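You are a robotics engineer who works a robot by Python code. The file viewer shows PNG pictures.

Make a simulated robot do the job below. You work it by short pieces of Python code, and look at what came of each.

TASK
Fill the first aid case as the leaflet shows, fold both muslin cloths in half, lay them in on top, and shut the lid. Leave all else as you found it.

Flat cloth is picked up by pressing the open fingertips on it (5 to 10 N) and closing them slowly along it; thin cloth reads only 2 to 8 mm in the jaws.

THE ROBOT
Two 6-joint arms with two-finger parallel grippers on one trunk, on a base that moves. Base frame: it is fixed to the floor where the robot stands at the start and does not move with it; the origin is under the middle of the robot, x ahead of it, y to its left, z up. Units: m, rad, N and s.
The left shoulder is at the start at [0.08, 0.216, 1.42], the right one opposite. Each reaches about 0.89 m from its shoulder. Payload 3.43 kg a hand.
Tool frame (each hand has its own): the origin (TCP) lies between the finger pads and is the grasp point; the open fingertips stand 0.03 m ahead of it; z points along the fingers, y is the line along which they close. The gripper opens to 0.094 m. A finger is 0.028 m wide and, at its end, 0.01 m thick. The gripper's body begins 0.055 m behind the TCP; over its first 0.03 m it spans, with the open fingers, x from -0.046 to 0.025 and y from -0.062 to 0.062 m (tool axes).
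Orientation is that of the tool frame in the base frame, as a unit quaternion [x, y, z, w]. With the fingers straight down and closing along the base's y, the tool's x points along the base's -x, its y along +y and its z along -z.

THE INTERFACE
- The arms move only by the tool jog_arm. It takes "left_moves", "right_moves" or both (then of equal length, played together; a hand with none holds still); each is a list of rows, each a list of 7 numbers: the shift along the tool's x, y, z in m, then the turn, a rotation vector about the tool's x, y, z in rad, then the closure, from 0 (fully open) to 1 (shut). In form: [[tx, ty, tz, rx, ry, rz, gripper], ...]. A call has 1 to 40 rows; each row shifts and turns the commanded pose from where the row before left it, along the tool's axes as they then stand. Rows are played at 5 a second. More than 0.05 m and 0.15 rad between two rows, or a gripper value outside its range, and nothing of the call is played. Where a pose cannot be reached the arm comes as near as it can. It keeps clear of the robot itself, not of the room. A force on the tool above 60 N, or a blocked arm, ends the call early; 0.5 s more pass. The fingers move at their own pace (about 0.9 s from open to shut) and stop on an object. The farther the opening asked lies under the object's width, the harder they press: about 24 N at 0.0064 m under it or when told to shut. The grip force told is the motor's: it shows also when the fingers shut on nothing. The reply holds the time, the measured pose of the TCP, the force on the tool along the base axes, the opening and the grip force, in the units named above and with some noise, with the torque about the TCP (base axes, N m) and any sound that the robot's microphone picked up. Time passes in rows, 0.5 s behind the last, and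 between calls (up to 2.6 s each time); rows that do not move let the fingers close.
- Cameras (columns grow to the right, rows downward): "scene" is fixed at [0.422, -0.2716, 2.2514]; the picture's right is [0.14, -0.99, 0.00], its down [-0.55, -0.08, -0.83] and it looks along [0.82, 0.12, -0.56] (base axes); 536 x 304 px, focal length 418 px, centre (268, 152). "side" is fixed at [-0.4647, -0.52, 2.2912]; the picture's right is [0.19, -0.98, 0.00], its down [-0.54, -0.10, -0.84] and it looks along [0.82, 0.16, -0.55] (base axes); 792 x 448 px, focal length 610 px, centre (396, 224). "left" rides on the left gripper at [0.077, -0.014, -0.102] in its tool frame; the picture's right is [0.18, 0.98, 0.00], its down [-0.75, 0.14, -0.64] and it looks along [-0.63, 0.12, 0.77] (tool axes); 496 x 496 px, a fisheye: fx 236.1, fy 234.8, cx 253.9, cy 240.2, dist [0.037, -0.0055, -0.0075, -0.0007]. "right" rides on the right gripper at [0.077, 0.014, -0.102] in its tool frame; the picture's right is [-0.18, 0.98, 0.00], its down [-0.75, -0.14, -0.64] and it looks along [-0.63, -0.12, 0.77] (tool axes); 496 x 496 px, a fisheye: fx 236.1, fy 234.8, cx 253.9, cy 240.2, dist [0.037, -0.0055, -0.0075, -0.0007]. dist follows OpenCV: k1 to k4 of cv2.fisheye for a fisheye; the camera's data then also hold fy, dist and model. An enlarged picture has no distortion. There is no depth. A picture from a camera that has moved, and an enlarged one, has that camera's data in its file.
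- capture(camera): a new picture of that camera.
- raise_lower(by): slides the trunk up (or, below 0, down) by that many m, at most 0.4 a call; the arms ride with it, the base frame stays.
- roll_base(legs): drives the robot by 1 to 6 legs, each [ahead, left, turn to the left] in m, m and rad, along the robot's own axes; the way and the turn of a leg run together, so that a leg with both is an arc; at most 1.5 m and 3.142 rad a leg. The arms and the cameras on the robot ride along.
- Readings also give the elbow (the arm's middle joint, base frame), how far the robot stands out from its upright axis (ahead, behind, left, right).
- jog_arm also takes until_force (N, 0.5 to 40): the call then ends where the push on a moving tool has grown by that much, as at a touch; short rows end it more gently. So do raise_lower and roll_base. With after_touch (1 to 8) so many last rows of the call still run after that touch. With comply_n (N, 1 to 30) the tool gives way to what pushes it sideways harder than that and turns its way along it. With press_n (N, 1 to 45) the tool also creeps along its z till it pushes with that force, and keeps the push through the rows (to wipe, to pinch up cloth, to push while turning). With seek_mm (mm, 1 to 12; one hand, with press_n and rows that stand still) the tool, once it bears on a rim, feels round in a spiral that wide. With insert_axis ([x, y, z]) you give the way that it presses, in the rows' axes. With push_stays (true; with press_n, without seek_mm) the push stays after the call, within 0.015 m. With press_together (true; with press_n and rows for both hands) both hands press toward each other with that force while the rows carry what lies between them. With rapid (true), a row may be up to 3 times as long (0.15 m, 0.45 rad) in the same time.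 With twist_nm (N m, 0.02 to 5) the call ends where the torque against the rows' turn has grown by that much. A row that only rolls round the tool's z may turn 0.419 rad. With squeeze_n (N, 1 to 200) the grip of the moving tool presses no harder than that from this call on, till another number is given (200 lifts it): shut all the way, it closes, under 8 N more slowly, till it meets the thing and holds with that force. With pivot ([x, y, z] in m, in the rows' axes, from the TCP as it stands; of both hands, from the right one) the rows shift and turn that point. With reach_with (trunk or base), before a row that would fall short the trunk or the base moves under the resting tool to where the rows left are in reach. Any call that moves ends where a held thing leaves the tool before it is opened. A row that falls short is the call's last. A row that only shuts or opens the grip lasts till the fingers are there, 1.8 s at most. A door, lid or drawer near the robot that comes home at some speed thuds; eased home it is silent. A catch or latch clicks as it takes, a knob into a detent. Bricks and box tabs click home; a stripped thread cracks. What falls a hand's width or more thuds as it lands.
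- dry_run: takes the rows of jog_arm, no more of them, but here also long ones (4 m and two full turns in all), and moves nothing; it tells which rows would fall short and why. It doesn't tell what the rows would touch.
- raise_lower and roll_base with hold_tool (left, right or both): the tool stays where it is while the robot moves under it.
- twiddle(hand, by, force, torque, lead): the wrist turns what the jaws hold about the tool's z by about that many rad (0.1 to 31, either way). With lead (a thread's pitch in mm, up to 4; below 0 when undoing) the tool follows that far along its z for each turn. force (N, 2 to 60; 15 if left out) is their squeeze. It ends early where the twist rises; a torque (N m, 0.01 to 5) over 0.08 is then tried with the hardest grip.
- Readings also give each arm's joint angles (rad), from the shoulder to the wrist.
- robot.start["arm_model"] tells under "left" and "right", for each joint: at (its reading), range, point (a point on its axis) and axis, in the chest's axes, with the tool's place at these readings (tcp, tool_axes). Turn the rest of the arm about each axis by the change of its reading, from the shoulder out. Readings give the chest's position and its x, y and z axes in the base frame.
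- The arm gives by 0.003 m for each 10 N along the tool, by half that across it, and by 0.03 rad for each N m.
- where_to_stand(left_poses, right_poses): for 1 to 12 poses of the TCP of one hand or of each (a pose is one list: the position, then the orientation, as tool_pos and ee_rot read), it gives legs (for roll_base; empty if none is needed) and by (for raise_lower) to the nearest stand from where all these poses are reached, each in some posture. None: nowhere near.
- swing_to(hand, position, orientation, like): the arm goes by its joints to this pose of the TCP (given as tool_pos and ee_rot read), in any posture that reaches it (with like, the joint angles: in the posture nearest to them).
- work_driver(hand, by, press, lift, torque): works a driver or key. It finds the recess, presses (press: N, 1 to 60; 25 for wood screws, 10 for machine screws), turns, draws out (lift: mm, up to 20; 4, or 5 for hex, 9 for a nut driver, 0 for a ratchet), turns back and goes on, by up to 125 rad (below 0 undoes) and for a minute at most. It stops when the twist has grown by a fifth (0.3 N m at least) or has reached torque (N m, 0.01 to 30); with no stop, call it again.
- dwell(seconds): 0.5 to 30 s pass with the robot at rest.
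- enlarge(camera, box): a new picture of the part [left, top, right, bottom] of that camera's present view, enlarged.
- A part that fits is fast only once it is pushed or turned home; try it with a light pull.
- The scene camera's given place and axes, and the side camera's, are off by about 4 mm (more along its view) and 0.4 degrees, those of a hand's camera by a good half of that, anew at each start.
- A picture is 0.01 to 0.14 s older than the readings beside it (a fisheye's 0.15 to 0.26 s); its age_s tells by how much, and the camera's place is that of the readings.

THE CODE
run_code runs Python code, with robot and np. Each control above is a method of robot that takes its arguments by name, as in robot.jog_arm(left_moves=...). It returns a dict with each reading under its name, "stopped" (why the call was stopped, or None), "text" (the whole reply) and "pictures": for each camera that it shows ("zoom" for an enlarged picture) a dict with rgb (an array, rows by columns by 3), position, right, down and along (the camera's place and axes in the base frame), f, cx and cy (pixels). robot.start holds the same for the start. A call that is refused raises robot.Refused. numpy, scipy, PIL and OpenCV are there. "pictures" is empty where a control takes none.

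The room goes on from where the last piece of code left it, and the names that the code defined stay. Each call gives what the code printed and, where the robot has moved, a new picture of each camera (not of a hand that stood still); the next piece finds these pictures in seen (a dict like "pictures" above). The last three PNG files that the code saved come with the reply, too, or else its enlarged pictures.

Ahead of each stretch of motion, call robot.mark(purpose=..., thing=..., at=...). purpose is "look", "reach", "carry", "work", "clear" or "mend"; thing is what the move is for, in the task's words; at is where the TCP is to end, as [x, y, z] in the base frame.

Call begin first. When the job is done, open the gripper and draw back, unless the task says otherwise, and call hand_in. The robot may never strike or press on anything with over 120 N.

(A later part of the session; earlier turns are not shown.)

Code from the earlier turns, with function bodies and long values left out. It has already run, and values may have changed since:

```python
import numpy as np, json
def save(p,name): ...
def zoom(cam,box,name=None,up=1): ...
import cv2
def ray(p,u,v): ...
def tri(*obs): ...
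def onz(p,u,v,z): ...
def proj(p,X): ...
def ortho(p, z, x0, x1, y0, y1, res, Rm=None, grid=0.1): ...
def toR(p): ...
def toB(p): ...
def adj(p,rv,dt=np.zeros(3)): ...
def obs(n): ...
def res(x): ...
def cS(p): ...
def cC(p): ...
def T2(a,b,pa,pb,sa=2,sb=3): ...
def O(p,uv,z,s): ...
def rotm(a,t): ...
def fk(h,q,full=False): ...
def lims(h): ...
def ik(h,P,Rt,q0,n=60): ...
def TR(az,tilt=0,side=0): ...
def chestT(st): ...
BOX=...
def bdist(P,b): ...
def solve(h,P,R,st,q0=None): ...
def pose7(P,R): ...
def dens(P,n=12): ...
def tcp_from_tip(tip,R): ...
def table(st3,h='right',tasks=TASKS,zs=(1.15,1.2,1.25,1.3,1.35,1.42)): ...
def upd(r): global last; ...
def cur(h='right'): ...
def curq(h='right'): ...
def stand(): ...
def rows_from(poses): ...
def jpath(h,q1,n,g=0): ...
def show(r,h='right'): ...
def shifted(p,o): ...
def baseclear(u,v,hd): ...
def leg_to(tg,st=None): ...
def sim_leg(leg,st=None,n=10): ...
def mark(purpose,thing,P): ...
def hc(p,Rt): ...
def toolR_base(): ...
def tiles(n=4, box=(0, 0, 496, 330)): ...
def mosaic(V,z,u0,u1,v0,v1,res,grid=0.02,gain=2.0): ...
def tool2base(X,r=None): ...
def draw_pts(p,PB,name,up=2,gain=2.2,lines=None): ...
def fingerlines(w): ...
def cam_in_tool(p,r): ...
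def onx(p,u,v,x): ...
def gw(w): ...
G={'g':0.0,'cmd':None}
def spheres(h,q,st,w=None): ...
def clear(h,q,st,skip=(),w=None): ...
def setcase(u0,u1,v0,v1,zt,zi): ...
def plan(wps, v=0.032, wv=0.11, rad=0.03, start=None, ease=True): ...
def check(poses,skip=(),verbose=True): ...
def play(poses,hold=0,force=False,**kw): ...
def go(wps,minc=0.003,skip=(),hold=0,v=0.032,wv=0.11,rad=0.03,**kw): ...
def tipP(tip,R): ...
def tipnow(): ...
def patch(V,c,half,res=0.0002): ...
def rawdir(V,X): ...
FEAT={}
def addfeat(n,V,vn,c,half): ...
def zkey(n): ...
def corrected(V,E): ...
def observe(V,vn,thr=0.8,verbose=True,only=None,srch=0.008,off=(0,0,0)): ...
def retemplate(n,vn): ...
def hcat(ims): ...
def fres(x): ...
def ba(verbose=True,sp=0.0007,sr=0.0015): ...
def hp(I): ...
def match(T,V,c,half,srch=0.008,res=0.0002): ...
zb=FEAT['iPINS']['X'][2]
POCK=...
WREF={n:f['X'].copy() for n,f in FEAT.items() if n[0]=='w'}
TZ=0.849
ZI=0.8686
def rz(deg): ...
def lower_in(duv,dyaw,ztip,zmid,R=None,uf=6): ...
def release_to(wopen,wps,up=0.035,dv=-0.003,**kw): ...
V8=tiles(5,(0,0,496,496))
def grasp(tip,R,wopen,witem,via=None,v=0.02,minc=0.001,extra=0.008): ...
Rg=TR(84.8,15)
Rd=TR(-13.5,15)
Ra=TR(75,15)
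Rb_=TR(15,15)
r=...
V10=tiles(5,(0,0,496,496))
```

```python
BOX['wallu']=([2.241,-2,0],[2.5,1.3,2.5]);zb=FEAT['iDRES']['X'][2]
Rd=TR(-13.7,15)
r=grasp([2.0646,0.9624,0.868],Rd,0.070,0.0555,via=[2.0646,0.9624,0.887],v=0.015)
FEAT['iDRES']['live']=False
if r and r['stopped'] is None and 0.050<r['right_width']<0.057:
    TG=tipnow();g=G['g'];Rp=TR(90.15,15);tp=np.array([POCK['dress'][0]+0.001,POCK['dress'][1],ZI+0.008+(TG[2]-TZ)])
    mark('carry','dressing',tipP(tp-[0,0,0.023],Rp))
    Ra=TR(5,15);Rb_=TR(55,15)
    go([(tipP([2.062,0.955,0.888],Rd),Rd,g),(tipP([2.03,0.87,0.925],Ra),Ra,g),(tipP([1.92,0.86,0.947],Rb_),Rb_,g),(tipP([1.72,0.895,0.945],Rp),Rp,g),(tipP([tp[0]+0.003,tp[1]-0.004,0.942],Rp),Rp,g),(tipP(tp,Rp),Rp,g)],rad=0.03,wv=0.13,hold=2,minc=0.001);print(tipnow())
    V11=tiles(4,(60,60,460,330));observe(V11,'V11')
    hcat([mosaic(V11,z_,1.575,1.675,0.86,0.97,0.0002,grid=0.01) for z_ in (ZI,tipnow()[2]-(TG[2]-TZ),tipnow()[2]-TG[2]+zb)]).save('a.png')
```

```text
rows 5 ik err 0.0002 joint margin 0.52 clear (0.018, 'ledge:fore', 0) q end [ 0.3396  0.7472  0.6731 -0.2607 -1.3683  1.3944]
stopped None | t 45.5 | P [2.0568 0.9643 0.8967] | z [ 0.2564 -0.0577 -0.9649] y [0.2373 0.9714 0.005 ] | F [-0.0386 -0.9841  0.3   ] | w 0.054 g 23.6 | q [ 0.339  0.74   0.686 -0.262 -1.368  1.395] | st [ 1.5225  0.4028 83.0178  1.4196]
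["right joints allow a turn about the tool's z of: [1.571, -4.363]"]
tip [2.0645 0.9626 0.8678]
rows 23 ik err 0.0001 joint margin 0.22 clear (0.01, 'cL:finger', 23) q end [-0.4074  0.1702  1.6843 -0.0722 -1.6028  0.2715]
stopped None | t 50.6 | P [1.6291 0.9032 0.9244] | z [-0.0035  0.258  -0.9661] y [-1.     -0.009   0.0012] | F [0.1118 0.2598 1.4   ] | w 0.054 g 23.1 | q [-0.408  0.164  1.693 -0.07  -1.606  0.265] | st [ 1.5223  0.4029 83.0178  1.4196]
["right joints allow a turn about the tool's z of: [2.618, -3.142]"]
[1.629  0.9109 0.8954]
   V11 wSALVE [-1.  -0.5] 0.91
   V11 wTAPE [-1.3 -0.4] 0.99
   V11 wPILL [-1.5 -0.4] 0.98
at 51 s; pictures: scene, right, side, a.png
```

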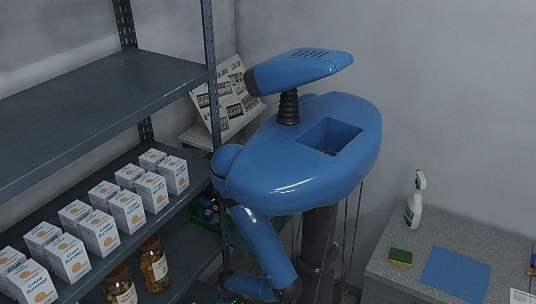

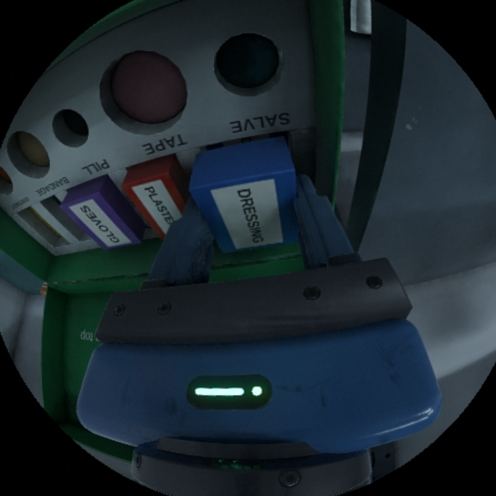

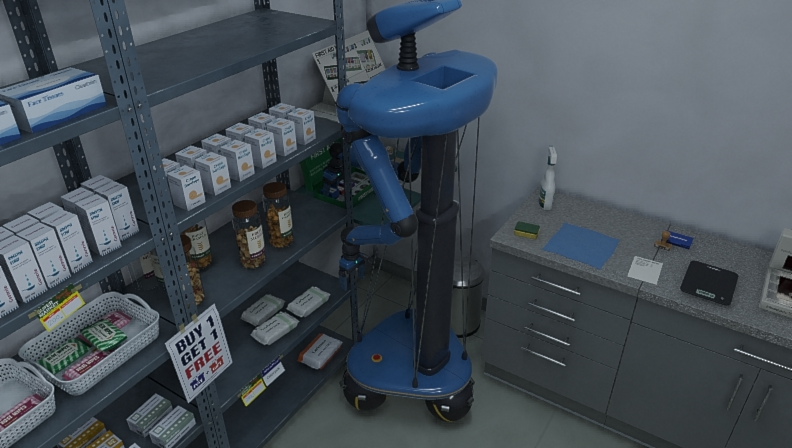

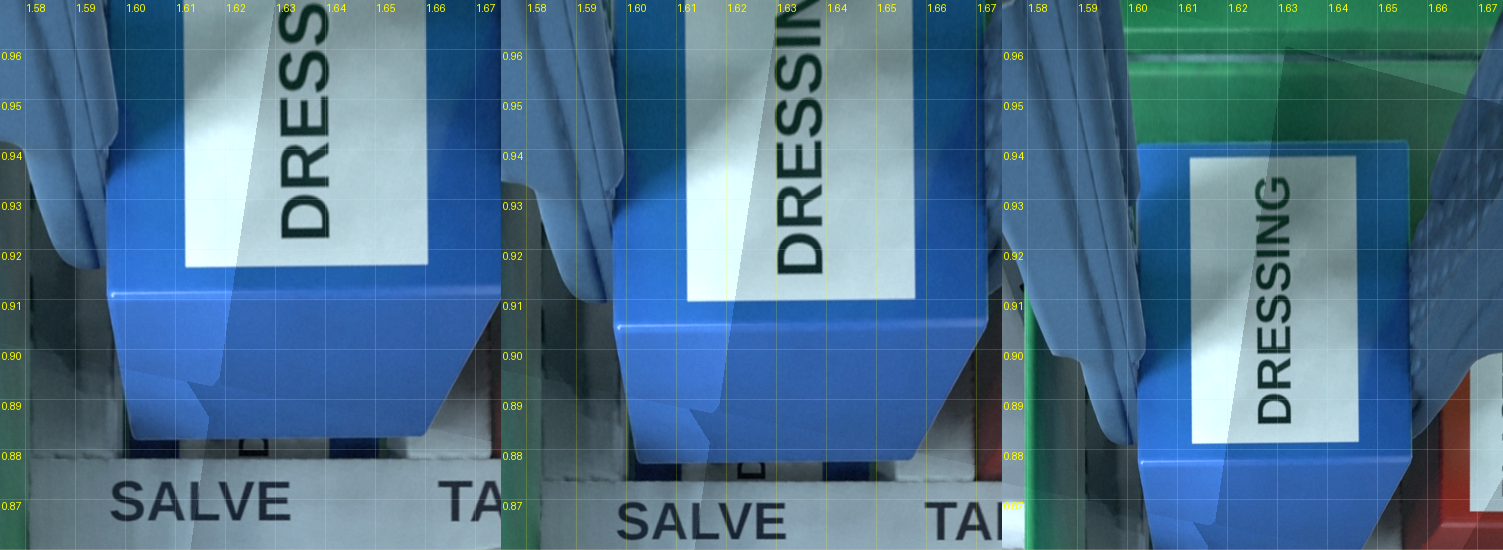

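```python
def pocket_in(V,name):
    p=np.array(POCK[name]);ds=[];ws=[]
    for n,X0 in WREF.items():
        X,s=match(FEAT[n]['T'],V,X0,FEAT[n]['half'])
        if s>0.85: ds.append((X-X0)[:2]);ws.append(1/(0.03**2+np.sum((X0[:2]-p)**2)))
    if not ds: print('no words');return p
    d=np.average(ds,axis=0,weights=ws);print('pocket',name,p+d,'n',len(ds),np.round(np.array(ds)*1000,1).tolist());return p+d
pk=pocket_in(V11,'dress')
r=lower_in((-0.0018,0.0024),-0.4,0.8738,0.891)
```

```text
pocket dress [1.6277 0.9121] n 3 [[-1.0, -0.8], [-0.9, -1.0], [-0.9, -1.2]]
rows 6 ik err 0.0000 joint margin 0.40 clear (0.002, 'cL:finger', 3) q end [-0.4117  0.1651  1.6232 -0.0721 -1.5375  0.2813]
stopped None | t 52.5 | P [1.6276 0.9062 0.9035] | z [-0.0026  0.258  -0.9661] y [-1.     -0.0018  0.0022] | F [-1.0778 -0.5369  0.7   ] | w 0.054 g 22.7 | q [-0.412  0.166  1.625 -0.073 -1.539  0.281] | st [ 1.5225  0.4029 83.0178  1.4196]
["right joints allow a turn about the tool's z of: [2.618, -3.142]"]
tip [1.6275 0.914  0.8745] aim [1.6272 0.9133 0.8738]
at 52 s; pictures: scene, right, side
```

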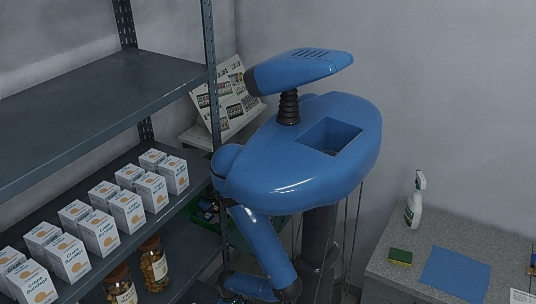

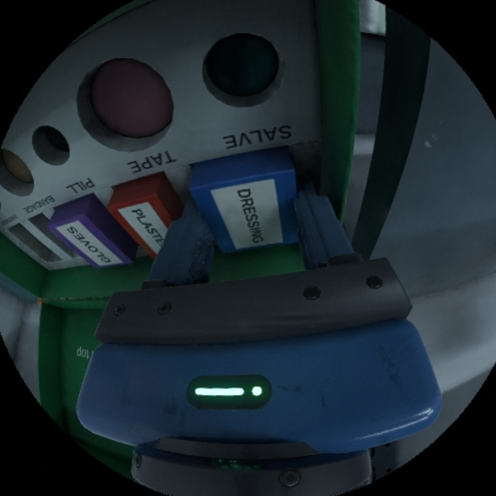

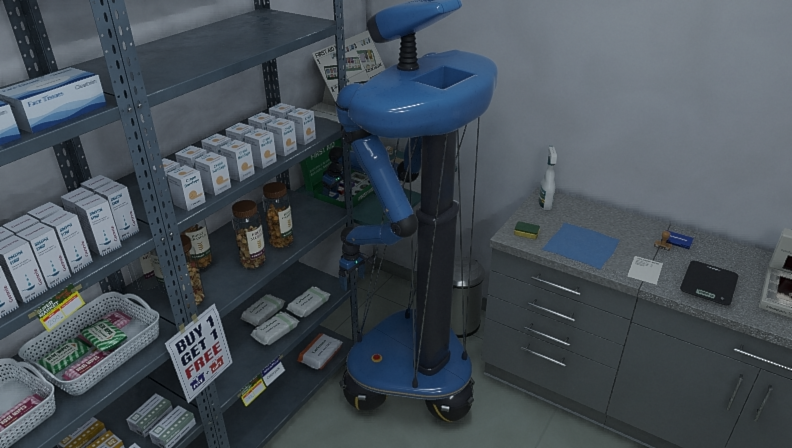

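```python
Rn=TR(96,12);mark('reach','pins',tipP([1.8865,0.714,0.868],Rn))
P,R=cur();g1=gw(0.0585);G['held']=0
ps=[(P,R,G['g']),(P+[0.0006,0,0],R,g1)]
Ra=TR(92,14)
ps2=plan([(P+[0.001,0,0.02],R,g1),(P+[0.006,-0.008,0.058],R,g1),(tipP([1.78,0.80,0.94],Ra),Ra,gw(0.05)),(tipP([1.885,0.715,0.925],Rn),Rn,gw(0.042)),(tipP([1.8868,0.711,0.90],Rn),Rn,gw(0.042))],start=ps[-1],rad=0.03)
check(ps2[1:],skip=('cI',))
r=play(ps+ps2[1:],hold=2)
V12=tiles(5,(0,0,496,400));observe(V12,'V12');VE=ba()
mosaic(V12,zb,1.76,1.96,0.62,0.78,0.000166,grid=0.01).save('a.png')
```

```text
rows 14 ik err 0.0001 joint margin 0.19 clear (0.002, 'cL:finger', 0) q end [ 0.4922 -0.2654  2.1712  0.1393 -1.7457 -0.6835]
stopped None | t 56.7 | P [1.8871 0.7033 0.9297] | z [-0.017   0.2101 -0.9775] y [-0.9947 -0.103  -0.0049] | F [-0.6873 -0.1661  0.6   ] | w 0.042 g 0.1 | q [ 0.492 -0.272  2.178  0.136 -1.742 -0.684] | st [ 1.5226  0.4027 83.0178  1.4196]
["right joints allow a turn about the tool's z of: [3.665, -2.269]"]
   V12 wSALVE [ 2.  -1.4] 0.88
   V12 wTAPE [ 1.3 -1.2] 0.89
   V12 iTAPE [0.5 0.3] 0.98
   V12 iPINS [-0.1  0.4] 0.97
   V12 iSALV [1.2 1.6] 0.95
   V12 iPILL [1.1 1.2] 0.94
HC [-0.0061  0.0015  0.0039 -0.0013  0.001   0.0009] z {'box': 0.8826, 'iBAND': 0.8827, 'iOINT': 0.8831, 'iPILL': 0.8827, 'iSALV': 0.8828, 'iTAPE': 0.8827, 'ins': 0.8688} rms 0.14
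  V7 [-0.1  0.  -0. ] [ 0.  -0.  -0.2]
  V8 [-0.1  1.3 -0.3] [ 0.   0.1 -0.2]
  V9 [ 0.1  0.7 -0.8] [ 0.2 -0.3  0.3]
  V10 [0.4 0.3 0.5] [-1.   1.  -0.2]
  V11 [ 0.  -0.5 -0.4] [0.7 0.1 0.5]
  V12 [ 0.7  1.6 -0.2] [ 0.1 -0.4  0.1]
at 57 s; pictures: scene, right, side, a.png
```

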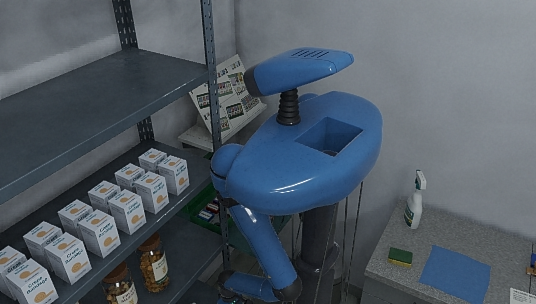

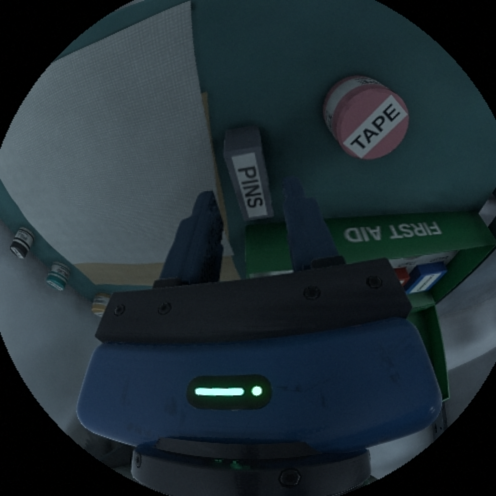

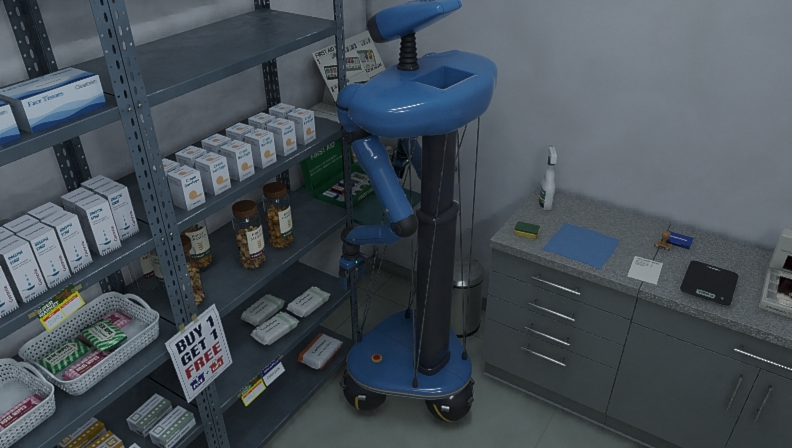

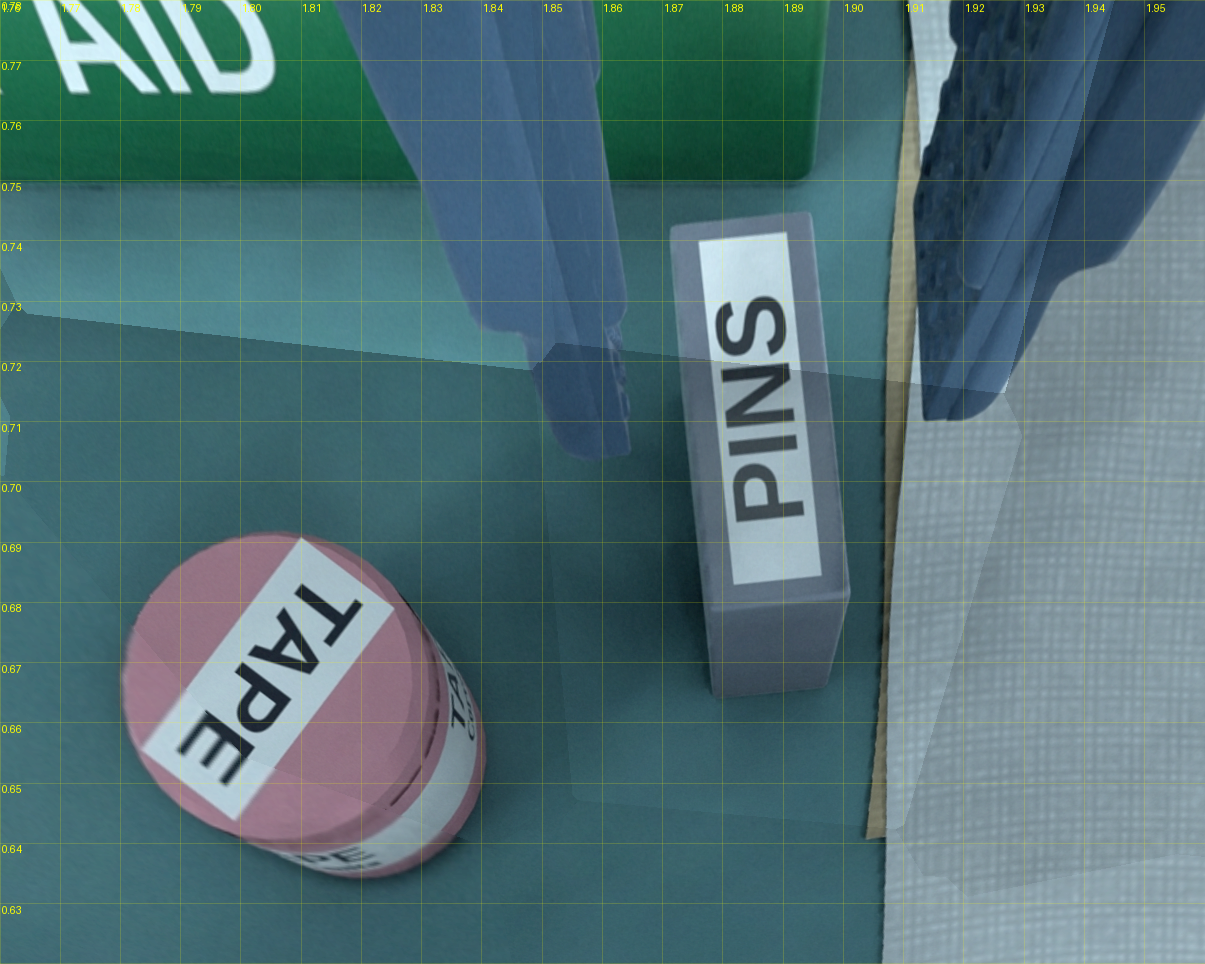

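```python
Rn=TR(95.75,12)
r=grasp([1.8862,0.7123,0.8685],Rn,0.040,0.0238,via=[1.8862,0.7123,0.887],v=0.015)
FEAT['iPINS']['live']=False
def hover_pics(V,name,TG,hw=0.05,vr=(0.86,0.97)):
    u=POCK[name][0];hcat([mosaic(V,z_,u-hw,u+hw,*vr,0.0002,grid=0.01) for z_ in (ZI,tipnow()[2]-(TG[2]-TZ),tipnow()[2]-TG[2]+zb)]).save('a.png')
if r and r['stopped'] is None and 0.019<r['right_width']<0.025:
    TG=tipnow();g=G['g'];Rp=TR(90.15,12);tp=np.array([*POCK['pins'],ZI+0.008+(TG[2]-TZ)])
    mark('carry','pins',tipP(tp-[0,0,0.023],Rp))
    go([(tipP([1.884,0.716,0.945],Rn),Rn,g),(tipP([tp[0]+0.002,tp[1]-0.008,0.943],Rp),Rp,g),(tipP(tp,Rp),Rp,g)],rad=0.035,hold=2,minc=0.001);print(tipnow())
    V13=tiles(4,(60,60,460,330));observe(V13,'V13',verbose=False);pk=pocket_in(V13,'pins');hover_pics(V13,'pins',TG)
```

```text
rows 5 ik err 0.0002 joint margin 0.27 clear (0.061, 'cR:finger', 2) q end [ 0.4858 -0.2786  2.0818  0.1358 -1.6427 -0.6874]
stopped None | t 59.3 | P [1.8869 0.7062 0.8982] | z [-0.0247  0.2038 -0.9787] y [-0.9954 -0.0956  0.0052] | F [-1.3746 -0.3322  1.8   ] | w 0.0226 g 23.4 | q [ 0.489 -0.276  2.082  0.138 -1.649 -0.684] | st [ 1.5225  0.4027 83.0178  1.4196]
["right joints allow a turn about the tool's z of: [3.665, -2.269]"]
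tip [1.8862 0.7123 0.8688]
rows 13 ik err 0.0001 joint margin 0.12 clear (0.024, 'ledge:fore', 11) q end [ 0.0398  0.1754  1.69    0.0341 -1.6589 -0.1579]
stopped None | t 62.5 | P [1.8121 0.9073 0.925 ] | z [-0.0016  0.2074 -0.9782] y [-1.     -0.0044  0.0007] | F [-0.037   0.0929  0.4   ] | w 0.0226 g 23.4 | q [ 0.038  0.175  1.691  0.035 -1.656 -0.159] | st [ 1.5224  0.403  83.0228  1.4196]
["right joints allow a turn about the tool's z of: [3.142, -2.793]"]
[1.812  0.9136 0.8957]
pocket pins [1.8128 0.9125] n 6 [[-0.1, -0.4], [0.0, -0.6], [-0.0, -0.9], [-0.0, -1.0], [-0.0, -1.1], [0.0, -0.7]]
at 62 s; pictures: scene, right, side, a.png
```

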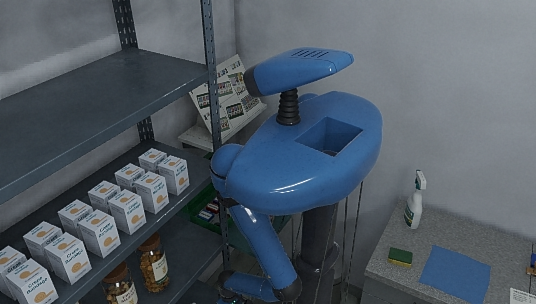

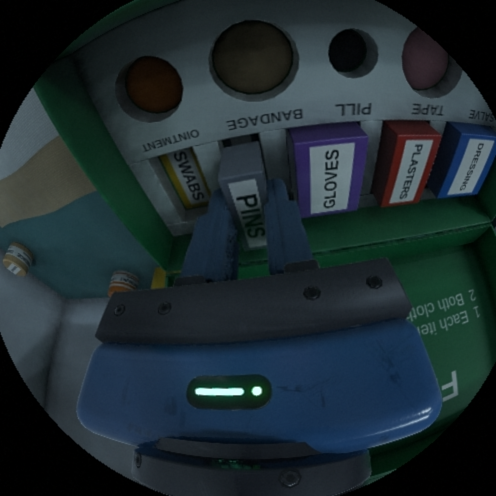

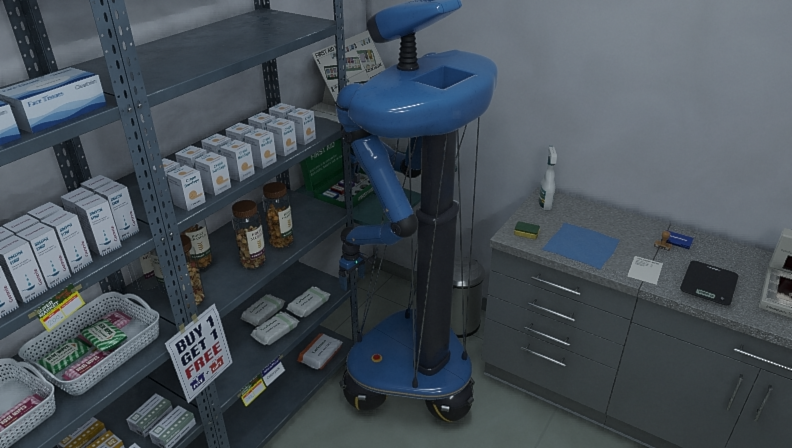

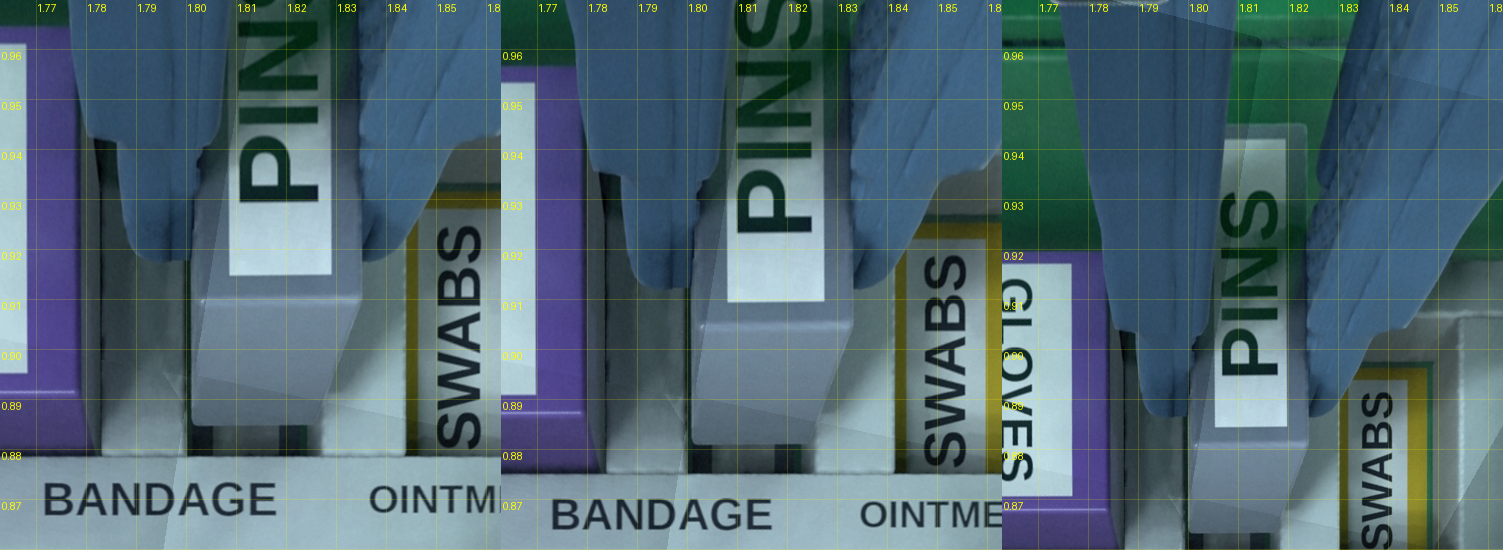

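```python
r=lower_in((0.0005,-0.0005),0.0,0.873,0.891)
st=stand()
for zs in (1.33,1.31,1.29,1.27):
  for tl in (10,15):
    R=TR(179.7,tl);s4=(*st[:3],zs);out=[]
    for z in (0.868,0.897):
        q,e=solve('right',tipP([1.935,1.054,z],R),R,s4);out+=[np.round(q,2),round(e,4),clear('right',q,s4,w=0.046)]
    print(zs,tl,*out)
def pinview(V,target,up,fov=90,size=700,gain=2.5):
    p0=hc(V['tiles'][0],V['Rt'])['position'];a=toB(target)-p0;a/=np.linalg.norm(a);rt=np.cross(a,toB(up));rt/=np.linalg.norm(rt);dn=np.cross(a,rt);f=size/2/np.tan(np.radians(fov/2))
    X,Y=np.meshgrid(np.arange(size)-size/2,np.arange(size)-size/2);P=p0+(a[None]+X.reshape(-1,1)/f*rt+Y.reshape(-1,1)/f*dn);best=np.full(len(P),9e9);out=np.zeros((len(P),3),np.uint8)
    for t in V['tiles']:
        p=hc(t,V['Rt']);uv=proj(p,P).astype(np.float32);H,W=p['rgb'].shape[:2];sc=np.maximum(np.abs(uv[:,0]-W/2)/(W/2-2),np.abs(uv[:,1]-H/2)/(H/2-2));ok=(sc<1)&(((P-p0)@p['along'])>0.01)&(sc<best)
        if ok.any(): out[ok]=cv2.remap(p['rgb'],uv[:,0].reshape(size,size),uv[:,1].reshape(size,size),cv2.INTER_LINEAR).reshape(-1,3)[ok];best[ok]=sc[ok]
    return {'rgb':out.reshape(size,size,3),'position':p0,'right':rt,'down':dn,'along':a,'f':f,'cx':size/2,'cy':size/2}
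def boxlines(b):
    lo,hi=b;c=np.array([[x,y,z] for x in (lo[0],hi[0]) for y in (lo[1],hi[1]) for z in (lo[2],hi[2])]);return [toB(np.linspace(c[i],c[j],6)) for i in range(8) for j in range(i) if bin(i^j).count('1')==1]
pv=pinview(V8,[1.95,1.05,1.1],[0,0,1],120);draw_pts(pv,None,'a.png',up=1,lines=boxlines(BOX['ledge'])+boxlines(BOX['lid3']))
pv=pinview(V10,[2.2,1.05,1.1],[0,0,1],120);draw_pts(pv,None,'b.png',up=1,lines=boxlines(BOX['brk2']))
```

```text
rows 6 ik err 0.0000 joint margin 0.35 clear (0.001, 'cI:finger', 6) q end [ 0.0401  0.1649  1.6298  0.035  -1.5888 -0.162 ]
stopped None | t 64.0 | P [1.8123 0.9062 0.9026] | z [-0.0016  0.2074 -0.9782] y [-1.     -0.0044  0.0007] | F [-1.5218  0.5779 -0.6   ] | w 0.0226 g 23.4 | q [ 0.04   0.162  1.635  0.035 -1.59  -0.162] | st [ 1.5224  0.4028 83.0178  1.4196]
["right joints allow a turn about the tool's z of: [3.142, -2.793]"]
tip [1.8123 0.9124 0.8733] aim [1.8125 0.9131 0.873 ]
1.33 10 [ 0.24  1.04  0.4   0.16 -1.5  -1.95] 0.0 (0.009, 'lid2:hand') [ 0.24  0.99  0.6   0.16 -1.65 -1.92] 0.0 (0.009, 'lid2:hand')
1.33 15 [ 0.27  1.17  0.11  0.24 -1.38 -2.02] 0.0058 (0.006, 'ledge:fore') [ 0.27  1.06  0.43  0.24 -1.59 -1.97] 0.0 (0.01, 'wallv:hand')
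1.31 10 [ 0.24  1.    0.55  0.16 -1.61 -1.93] 0.0 (0.009, 'lid2:hand') [ 0.24  0.98  0.68  0.16 -1.72 -1.91] 0.0 (0.009, 'lid2:hand')
1.31 15 [ 0.27  1.09  0.34  0.24 -1.53 -1.98] 0.0002 (0.01, 'wallv:hand') [ 0.27  1.03  0.56  0.24 -1.69 -1.95] 0.0001 (0.01, 'wallv:hand')
1.29 10 [ 0.24  0.98  0.64  0.16 -1.69 -1.92] 0.0 (0.009, 'lid3:fore') [ 0.24  0.98  0.74  0.17 -1.78 -1.9 ] 0.0 (0.009, 'lid2:hand')
1.29 15 [ 0.27  1.04  0.51  0.24 -1.65 -1.95] 0.0001 (0.01, 'wallv:hand') [ 0.27  1.02  0.64  0.25 -1.76 -1.93] 0.0 (0.01, 'wallv:hand')
1.27 10 [ 0.24  0.98  0.71  0.17 -1.75 -1.91] 0.0 (0.008, 'lid3:fore') [ 0.24  0.98  0.79  0.17 -1.83 -1.89] 0.0 (0.009, 'lid2:hand')
1.27 15 [ 0.27  1.02  0.6   0.24 -1.73 -1.93] 0.0 (0.01, 'wallv:hand') [ 0.27  1.02  0.7   0.25 -1.82 -1.91] 0.0 (0.01, 'wallv:hand')
at 64 s; pictures: scene, right, side, a.png, b.png
```

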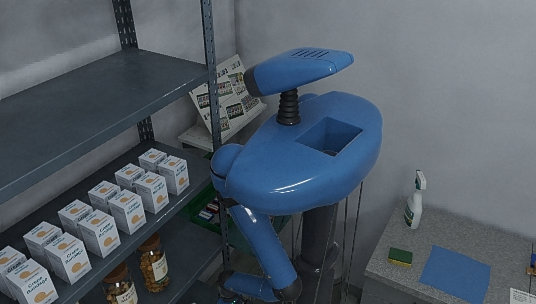

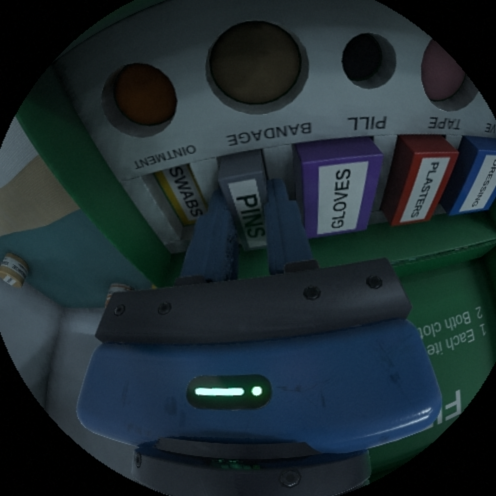

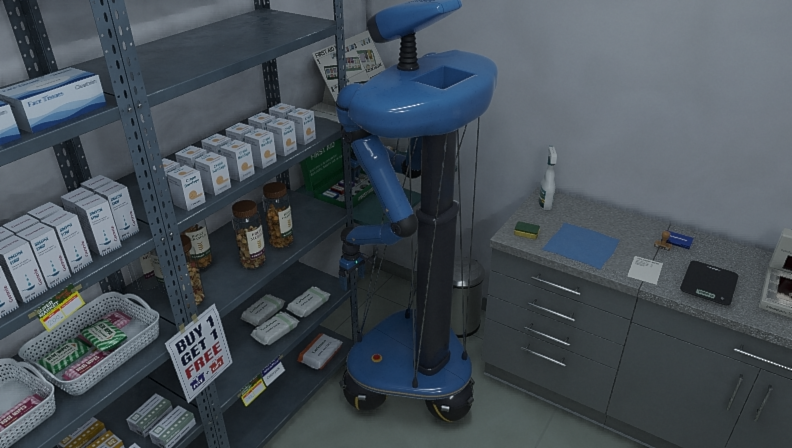

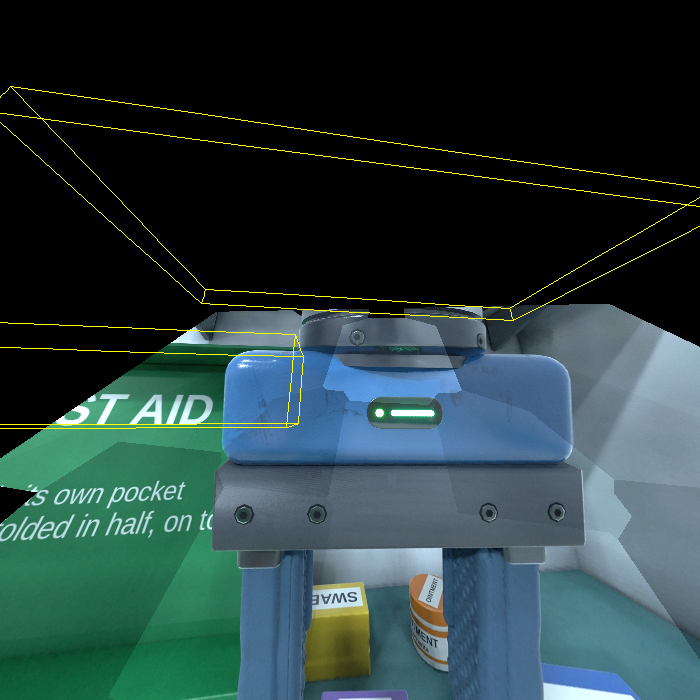

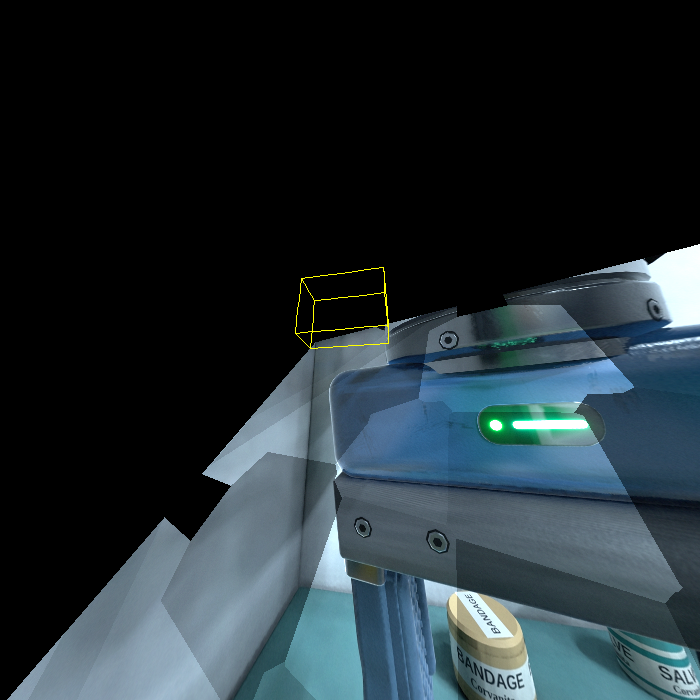

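```python
Rs=TR(179.7,10);mark('reach','swabs',tipP([1.938,1.054,0.868],Rs))
Ra=TR(105,12);Rb_=TR(150,10)
wps=[(tipP([1.835,0.885,0.94],Ra),Ra,gw(0.036)),(tipP([1.94,0.885,0.937],Rb_),Rb_,gw(0.044)),(tipP([1.955,0.975,0.90],Rs),Rs,gw(0.044))]
s4=(*stand()[:3],1.325);q,e=solve('right',wps[-1][0],Rs,s4);print(q,e,clear('right',q,s4,w=0.044),clear('left',curq('left'),s4))
r=release_to(0.032,wps,rad=0.04,wv=0.13)
```

```text
[ 0.3263  0.7006  1.1727  0.1692 -1.944  -1.9575] 4.375472930939023e-06 (0.015, 'ledge:fore') (0.096, 'rack:hand')
rows 15 ik err 0.0002 joint margin 0.10 clear (-0.007, 'ledge:fore', 11) q end [ 0.3263  0.6848  0.9043  0.1581 -1.6635 -2.005 ]
NOT PLAYED
at 64 s; pictures: none, as the robot has not moved
```

```python
Ra=TR(105,12);Rb_=TR(150,10);Rc_=TR(172,10)
wps=[(tipP([1.835,0.865,0.935],Ra),Ra,gw(0.036)),(tipP([1.945,0.845,0.93],Rb_),Rb_,gw(0.044)),(tipP([1.958,0.895,0.895],Rc_),Rc_,gw(0.044)),(tipP([1.955,0.975,0.894],Rs),Rs,gw(0.044))]
r=release_to(0.032,wps,rad=0.035,wv=0.13)
if r and r['stopped'] is None:
    r=robot.raise_lower(by=-0.095,hold_tool='right');show(r);print(tipnow())
```

```text
rows 16 ik err 0.0000 joint margin 0.08 clear (0.019, 'ledge:fore', 13) q end [ 0.3263  0.6876  0.8803  0.1578 -1.6426 -2.0083]
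stopped None | t 68.5 | P [1.9606 0.9755 0.9242] | z [-0.1704  0.     -0.9854] y [-0.0028 -1.      0.0005] | F [-0.8756 -1.8556  0.6   ] | w 0.0437 g 0.1 | q [ 0.326  0.688  0.883  0.155 -1.646 -2.009] | st [ 1.5225  0.4029 83.0178  1.4196]
["right joints allow a turn about the tool's z of: [4.887, -0.873]"]
stopped None | t 70.6 | P [1.9607 0.9755 0.9248] | z [-0.1704  0.     -0.9854] y [-0.0028 -1.      0.0005] | F [-1.1132  0.633  -0.2   ] | w 0.0437 g 0.1 | q [ 0.326  0.698  1.162  0.166 -1.93  -1.962] | st [ 1.5226  0.4028 83.0178  1.3254]
[1.9556 0.9755 0.8952]
at 71 s; pictures: scene, right, left, side
```

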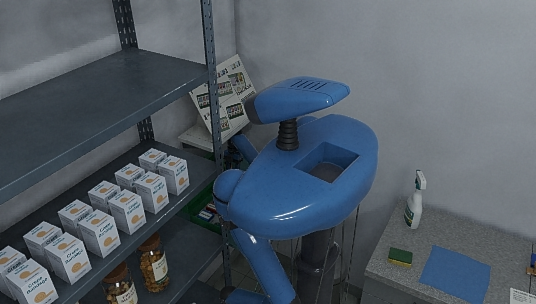

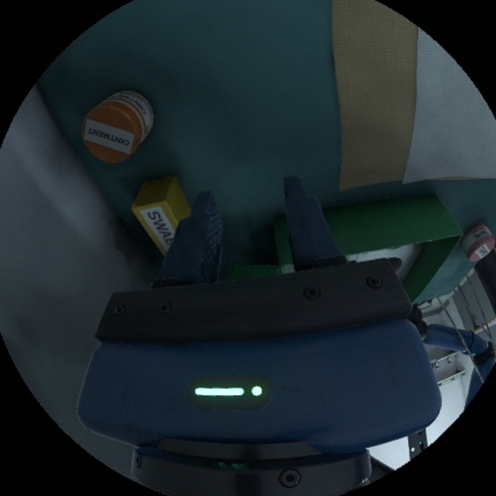

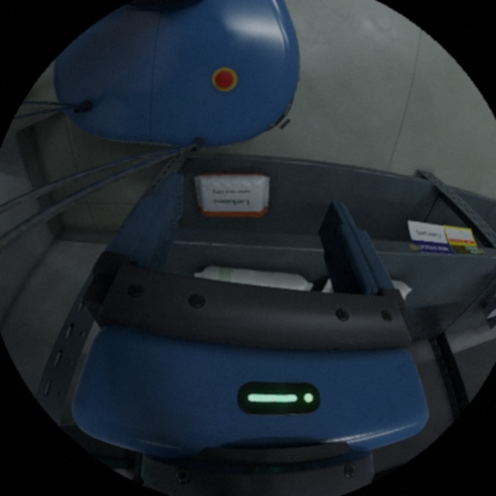

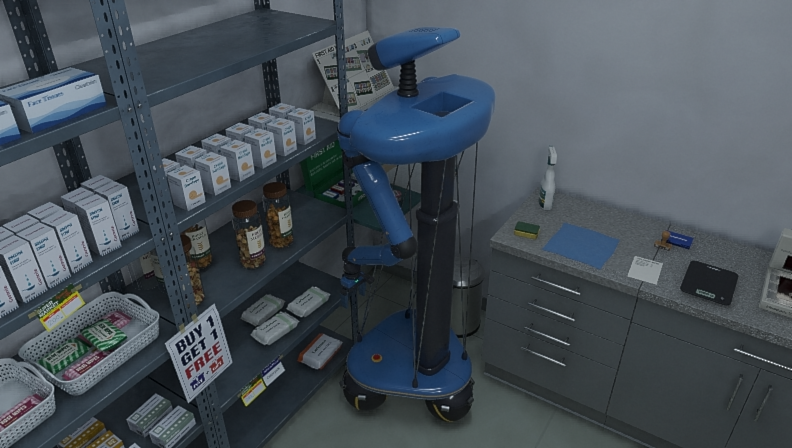

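```python
V14=tiles(5,(0,0,496,400));observe(V14,'V14');VE=ba()
mosaic(V14,zb,1.87,2.07,0.98,1.12,0.000166,grid=0.01,gain=3).save('a.png')
mosaic(V14,TZ,1.85,2.13,0.76,1.14,0.0004,grid=0.02,gain=3).save('b.png')
```

```text
V14 iTAPE [-0.1  0.2] 0.94
   V14 iSWAB [-1.6 -1.1] 0.9
   V14 iOINT [-1.2 -0.8] 0.82
HC [-0.0068  0.002   0.0036 -0.0011  0.0009  0.0004] z {'box': 0.883, 'iBAND': 0.8828, 'iOINT': 0.8833, 'iPILL': 0.883, 'iSALV': 0.883, 'iTAPE': 0.8831, 'ins': 0.8692} rms 0.14
  V9 [-0.1  0.5 -0.7] [ 0.1 -0.3  0.3]
  V10 [0.3 0.5 0.3] [-1.   0.5 -0.2]
  V11 [-0.  -0.5 -0.3] [0.7 0.1 0.5]
  V12 [0.7 1.5 0.1] [ 0.  -0.2  0. ]
  V13 [ 0.1  0.4 -0.3] [-0.  -0.2  0.2]
  V14 [-0.6  0.2 -0.4] [ 0.5  0.3 -0. ]
at 71 s; pictures: a.png, b.png
```

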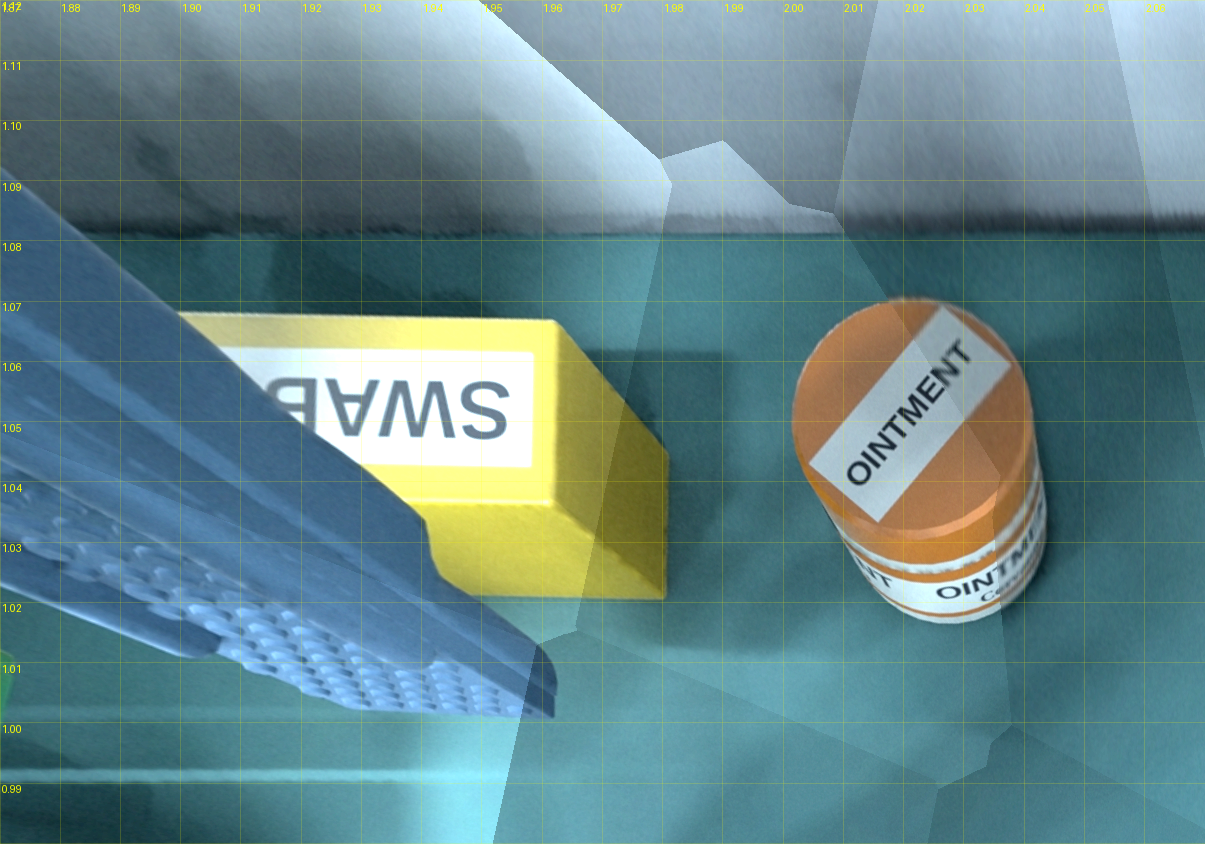

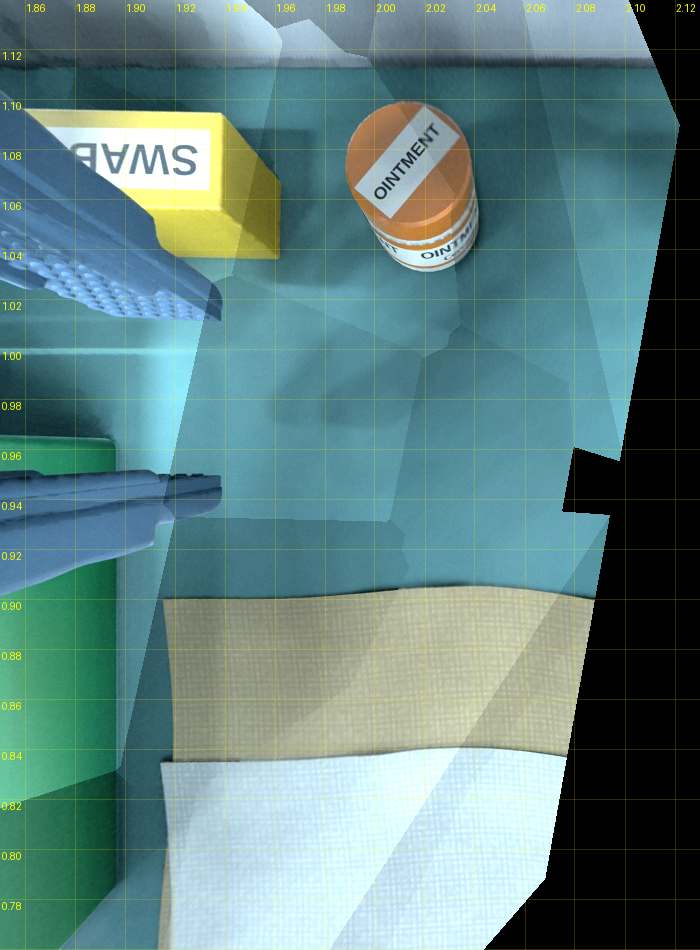

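```python
Rs=TR(179.0,10)
r=grasp([1.938,1.052,0.868],Rs,0.044,0.0305,via=[1.939,1.052,0.896],v=0.018)
FEAT['iSWAB']['live']=False
```

```text
rows 8 ik err 0.0002 joint margin 0.08 clear (0.012, 'wallv:hand', 6) q end [ 0.2502  1.0049  0.483   0.1635 -1.5493 -1.934 ]
stopped None | t 73.9 | P [1.9428 1.0515 0.8967] | z [-0.1773  0.0064 -0.9841] y [-0.0215 -0.9998 -0.0026] | F [-1.2645 -1.1494  1.1   ] | w 0.0295 g 23.5 | q [ 0.251  0.997  0.497  0.168 -1.553 -1.932] | st [ 1.5225  0.4028 83.0178  1.3253]
["right joints allow a turn about the tool's z of: [4.887, -1.047]"]
tip [1.9375 1.0517 0.8672]
at 74 s; pictures: scene, right, side
```

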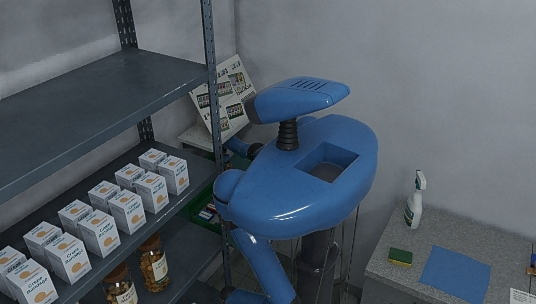

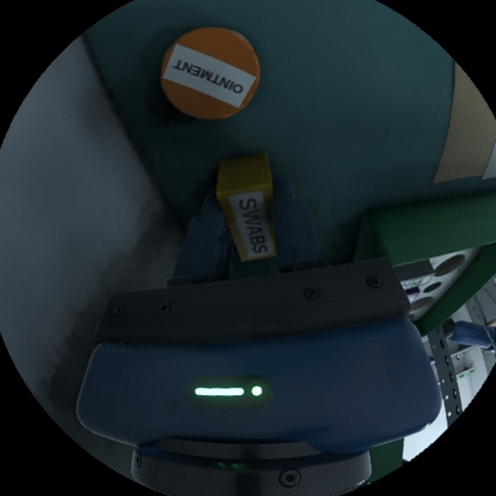

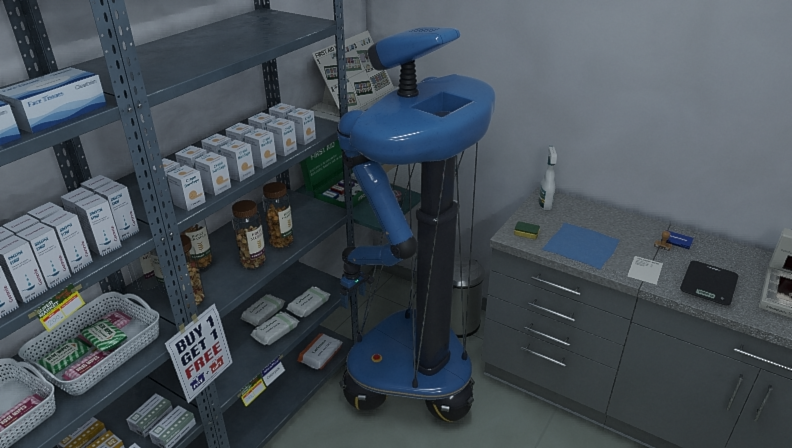

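```python
def item_pts(c,az,L,Wd,H=0.034):
    P,R=cur();Rz=rz(az);pts=np.array([np.array([c[0],c[1],TZ])+Rz@[a*L/2,b*Wd/2,0]+[0,0,h] for a in (-1,0,1) for b in (-1,0,1) for h in (0,H)]);return (pts-P)@R
def item_clear(ps,IP,skip=('table','cI')):
    best=(9,)
    for i,(P,R,g) in enumerate(ps):
        X=IP@R.T+P
        for n,b in BOX.items():
            if n in skip: continue
            d=bdist(X,b).min()
            if d<best[0]:best=(round(float(d),4),n,i)
    return best
IP=item_pts((1.9305,1.0522),179,0.064,0.0305)
TG=tipnow();g=G['g'];Rp=TR(90.15,10);tp=np.array([POCK['swabs'][0],POCK['swabs'][1]-0.008,ZI+0.008+(TG[2]-TZ)])
R1_=TR(165,12);R2_=TR(115,20);R3_=TR(92,19)
wps=[(tipP([1.948,1.045,0.882],Rs),Rs,g),(tipP([1.958,0.96,0.887],R1_),R1_,g),(tipP([1.955,0.905,0.94],R2_),R2_,g),(tipP([tp[0]+0.003,tp[1]-0.003,0.942],R3_),R3_,g),(tipP(tp,Rp),Rp,g)]
ps=plan(wps,wv=0.12,rad=0.025);e,w=check(ps);print(item_clear(ps,IP))
if e<0.002 and w[0]>0.003 and item_clear(ps,IP)[0]>0.004:
    mark('carry','swabs',tipP(tp-[0,0,0.023],Rp));play(ps,hold=2);print(tipnow())
    V15=tiles(4,(60,60,460,330));observe(V15,'V15',verbose=False);pk=pocket_in(V15,'swabs');hover_pics(V15,'swabs',TG)
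```

```text
rows 18 ik err 0.0002 joint margin 0.02 clear (0.009, 'cR:finger', 17) q end [ 0.1505  0.2823  1.8521  0.0511 -1.966  -0.2514]
(0.0108, 'lid1', 1)
stopped None | t 78.1 | P [1.8607 0.9002 0.9241] | z [ 0.0029  0.1758 -0.9844] y [-1.     -0.0072 -0.0043] | F [0.6511 0.7975 0.6   ] | w 0.0295 g 23.4 | q [ 0.15   0.281  1.854  0.049 -1.965 -0.257] | st [ 1.5225  0.4027 83.0178  1.3253]
["right joints allow a turn about the tool's z of: [3.142, -2.618]"]
[1.8608 0.9055 0.8946]
pocket swabs [1.8606 0.9125] n 5 [[-0.2, -0.8], [0.1, -1.0], [0.1, -1.0], [0.2, -1.1], [0.1, -0.9]]
at 78 s; pictures: scene, right, side, a.png
```

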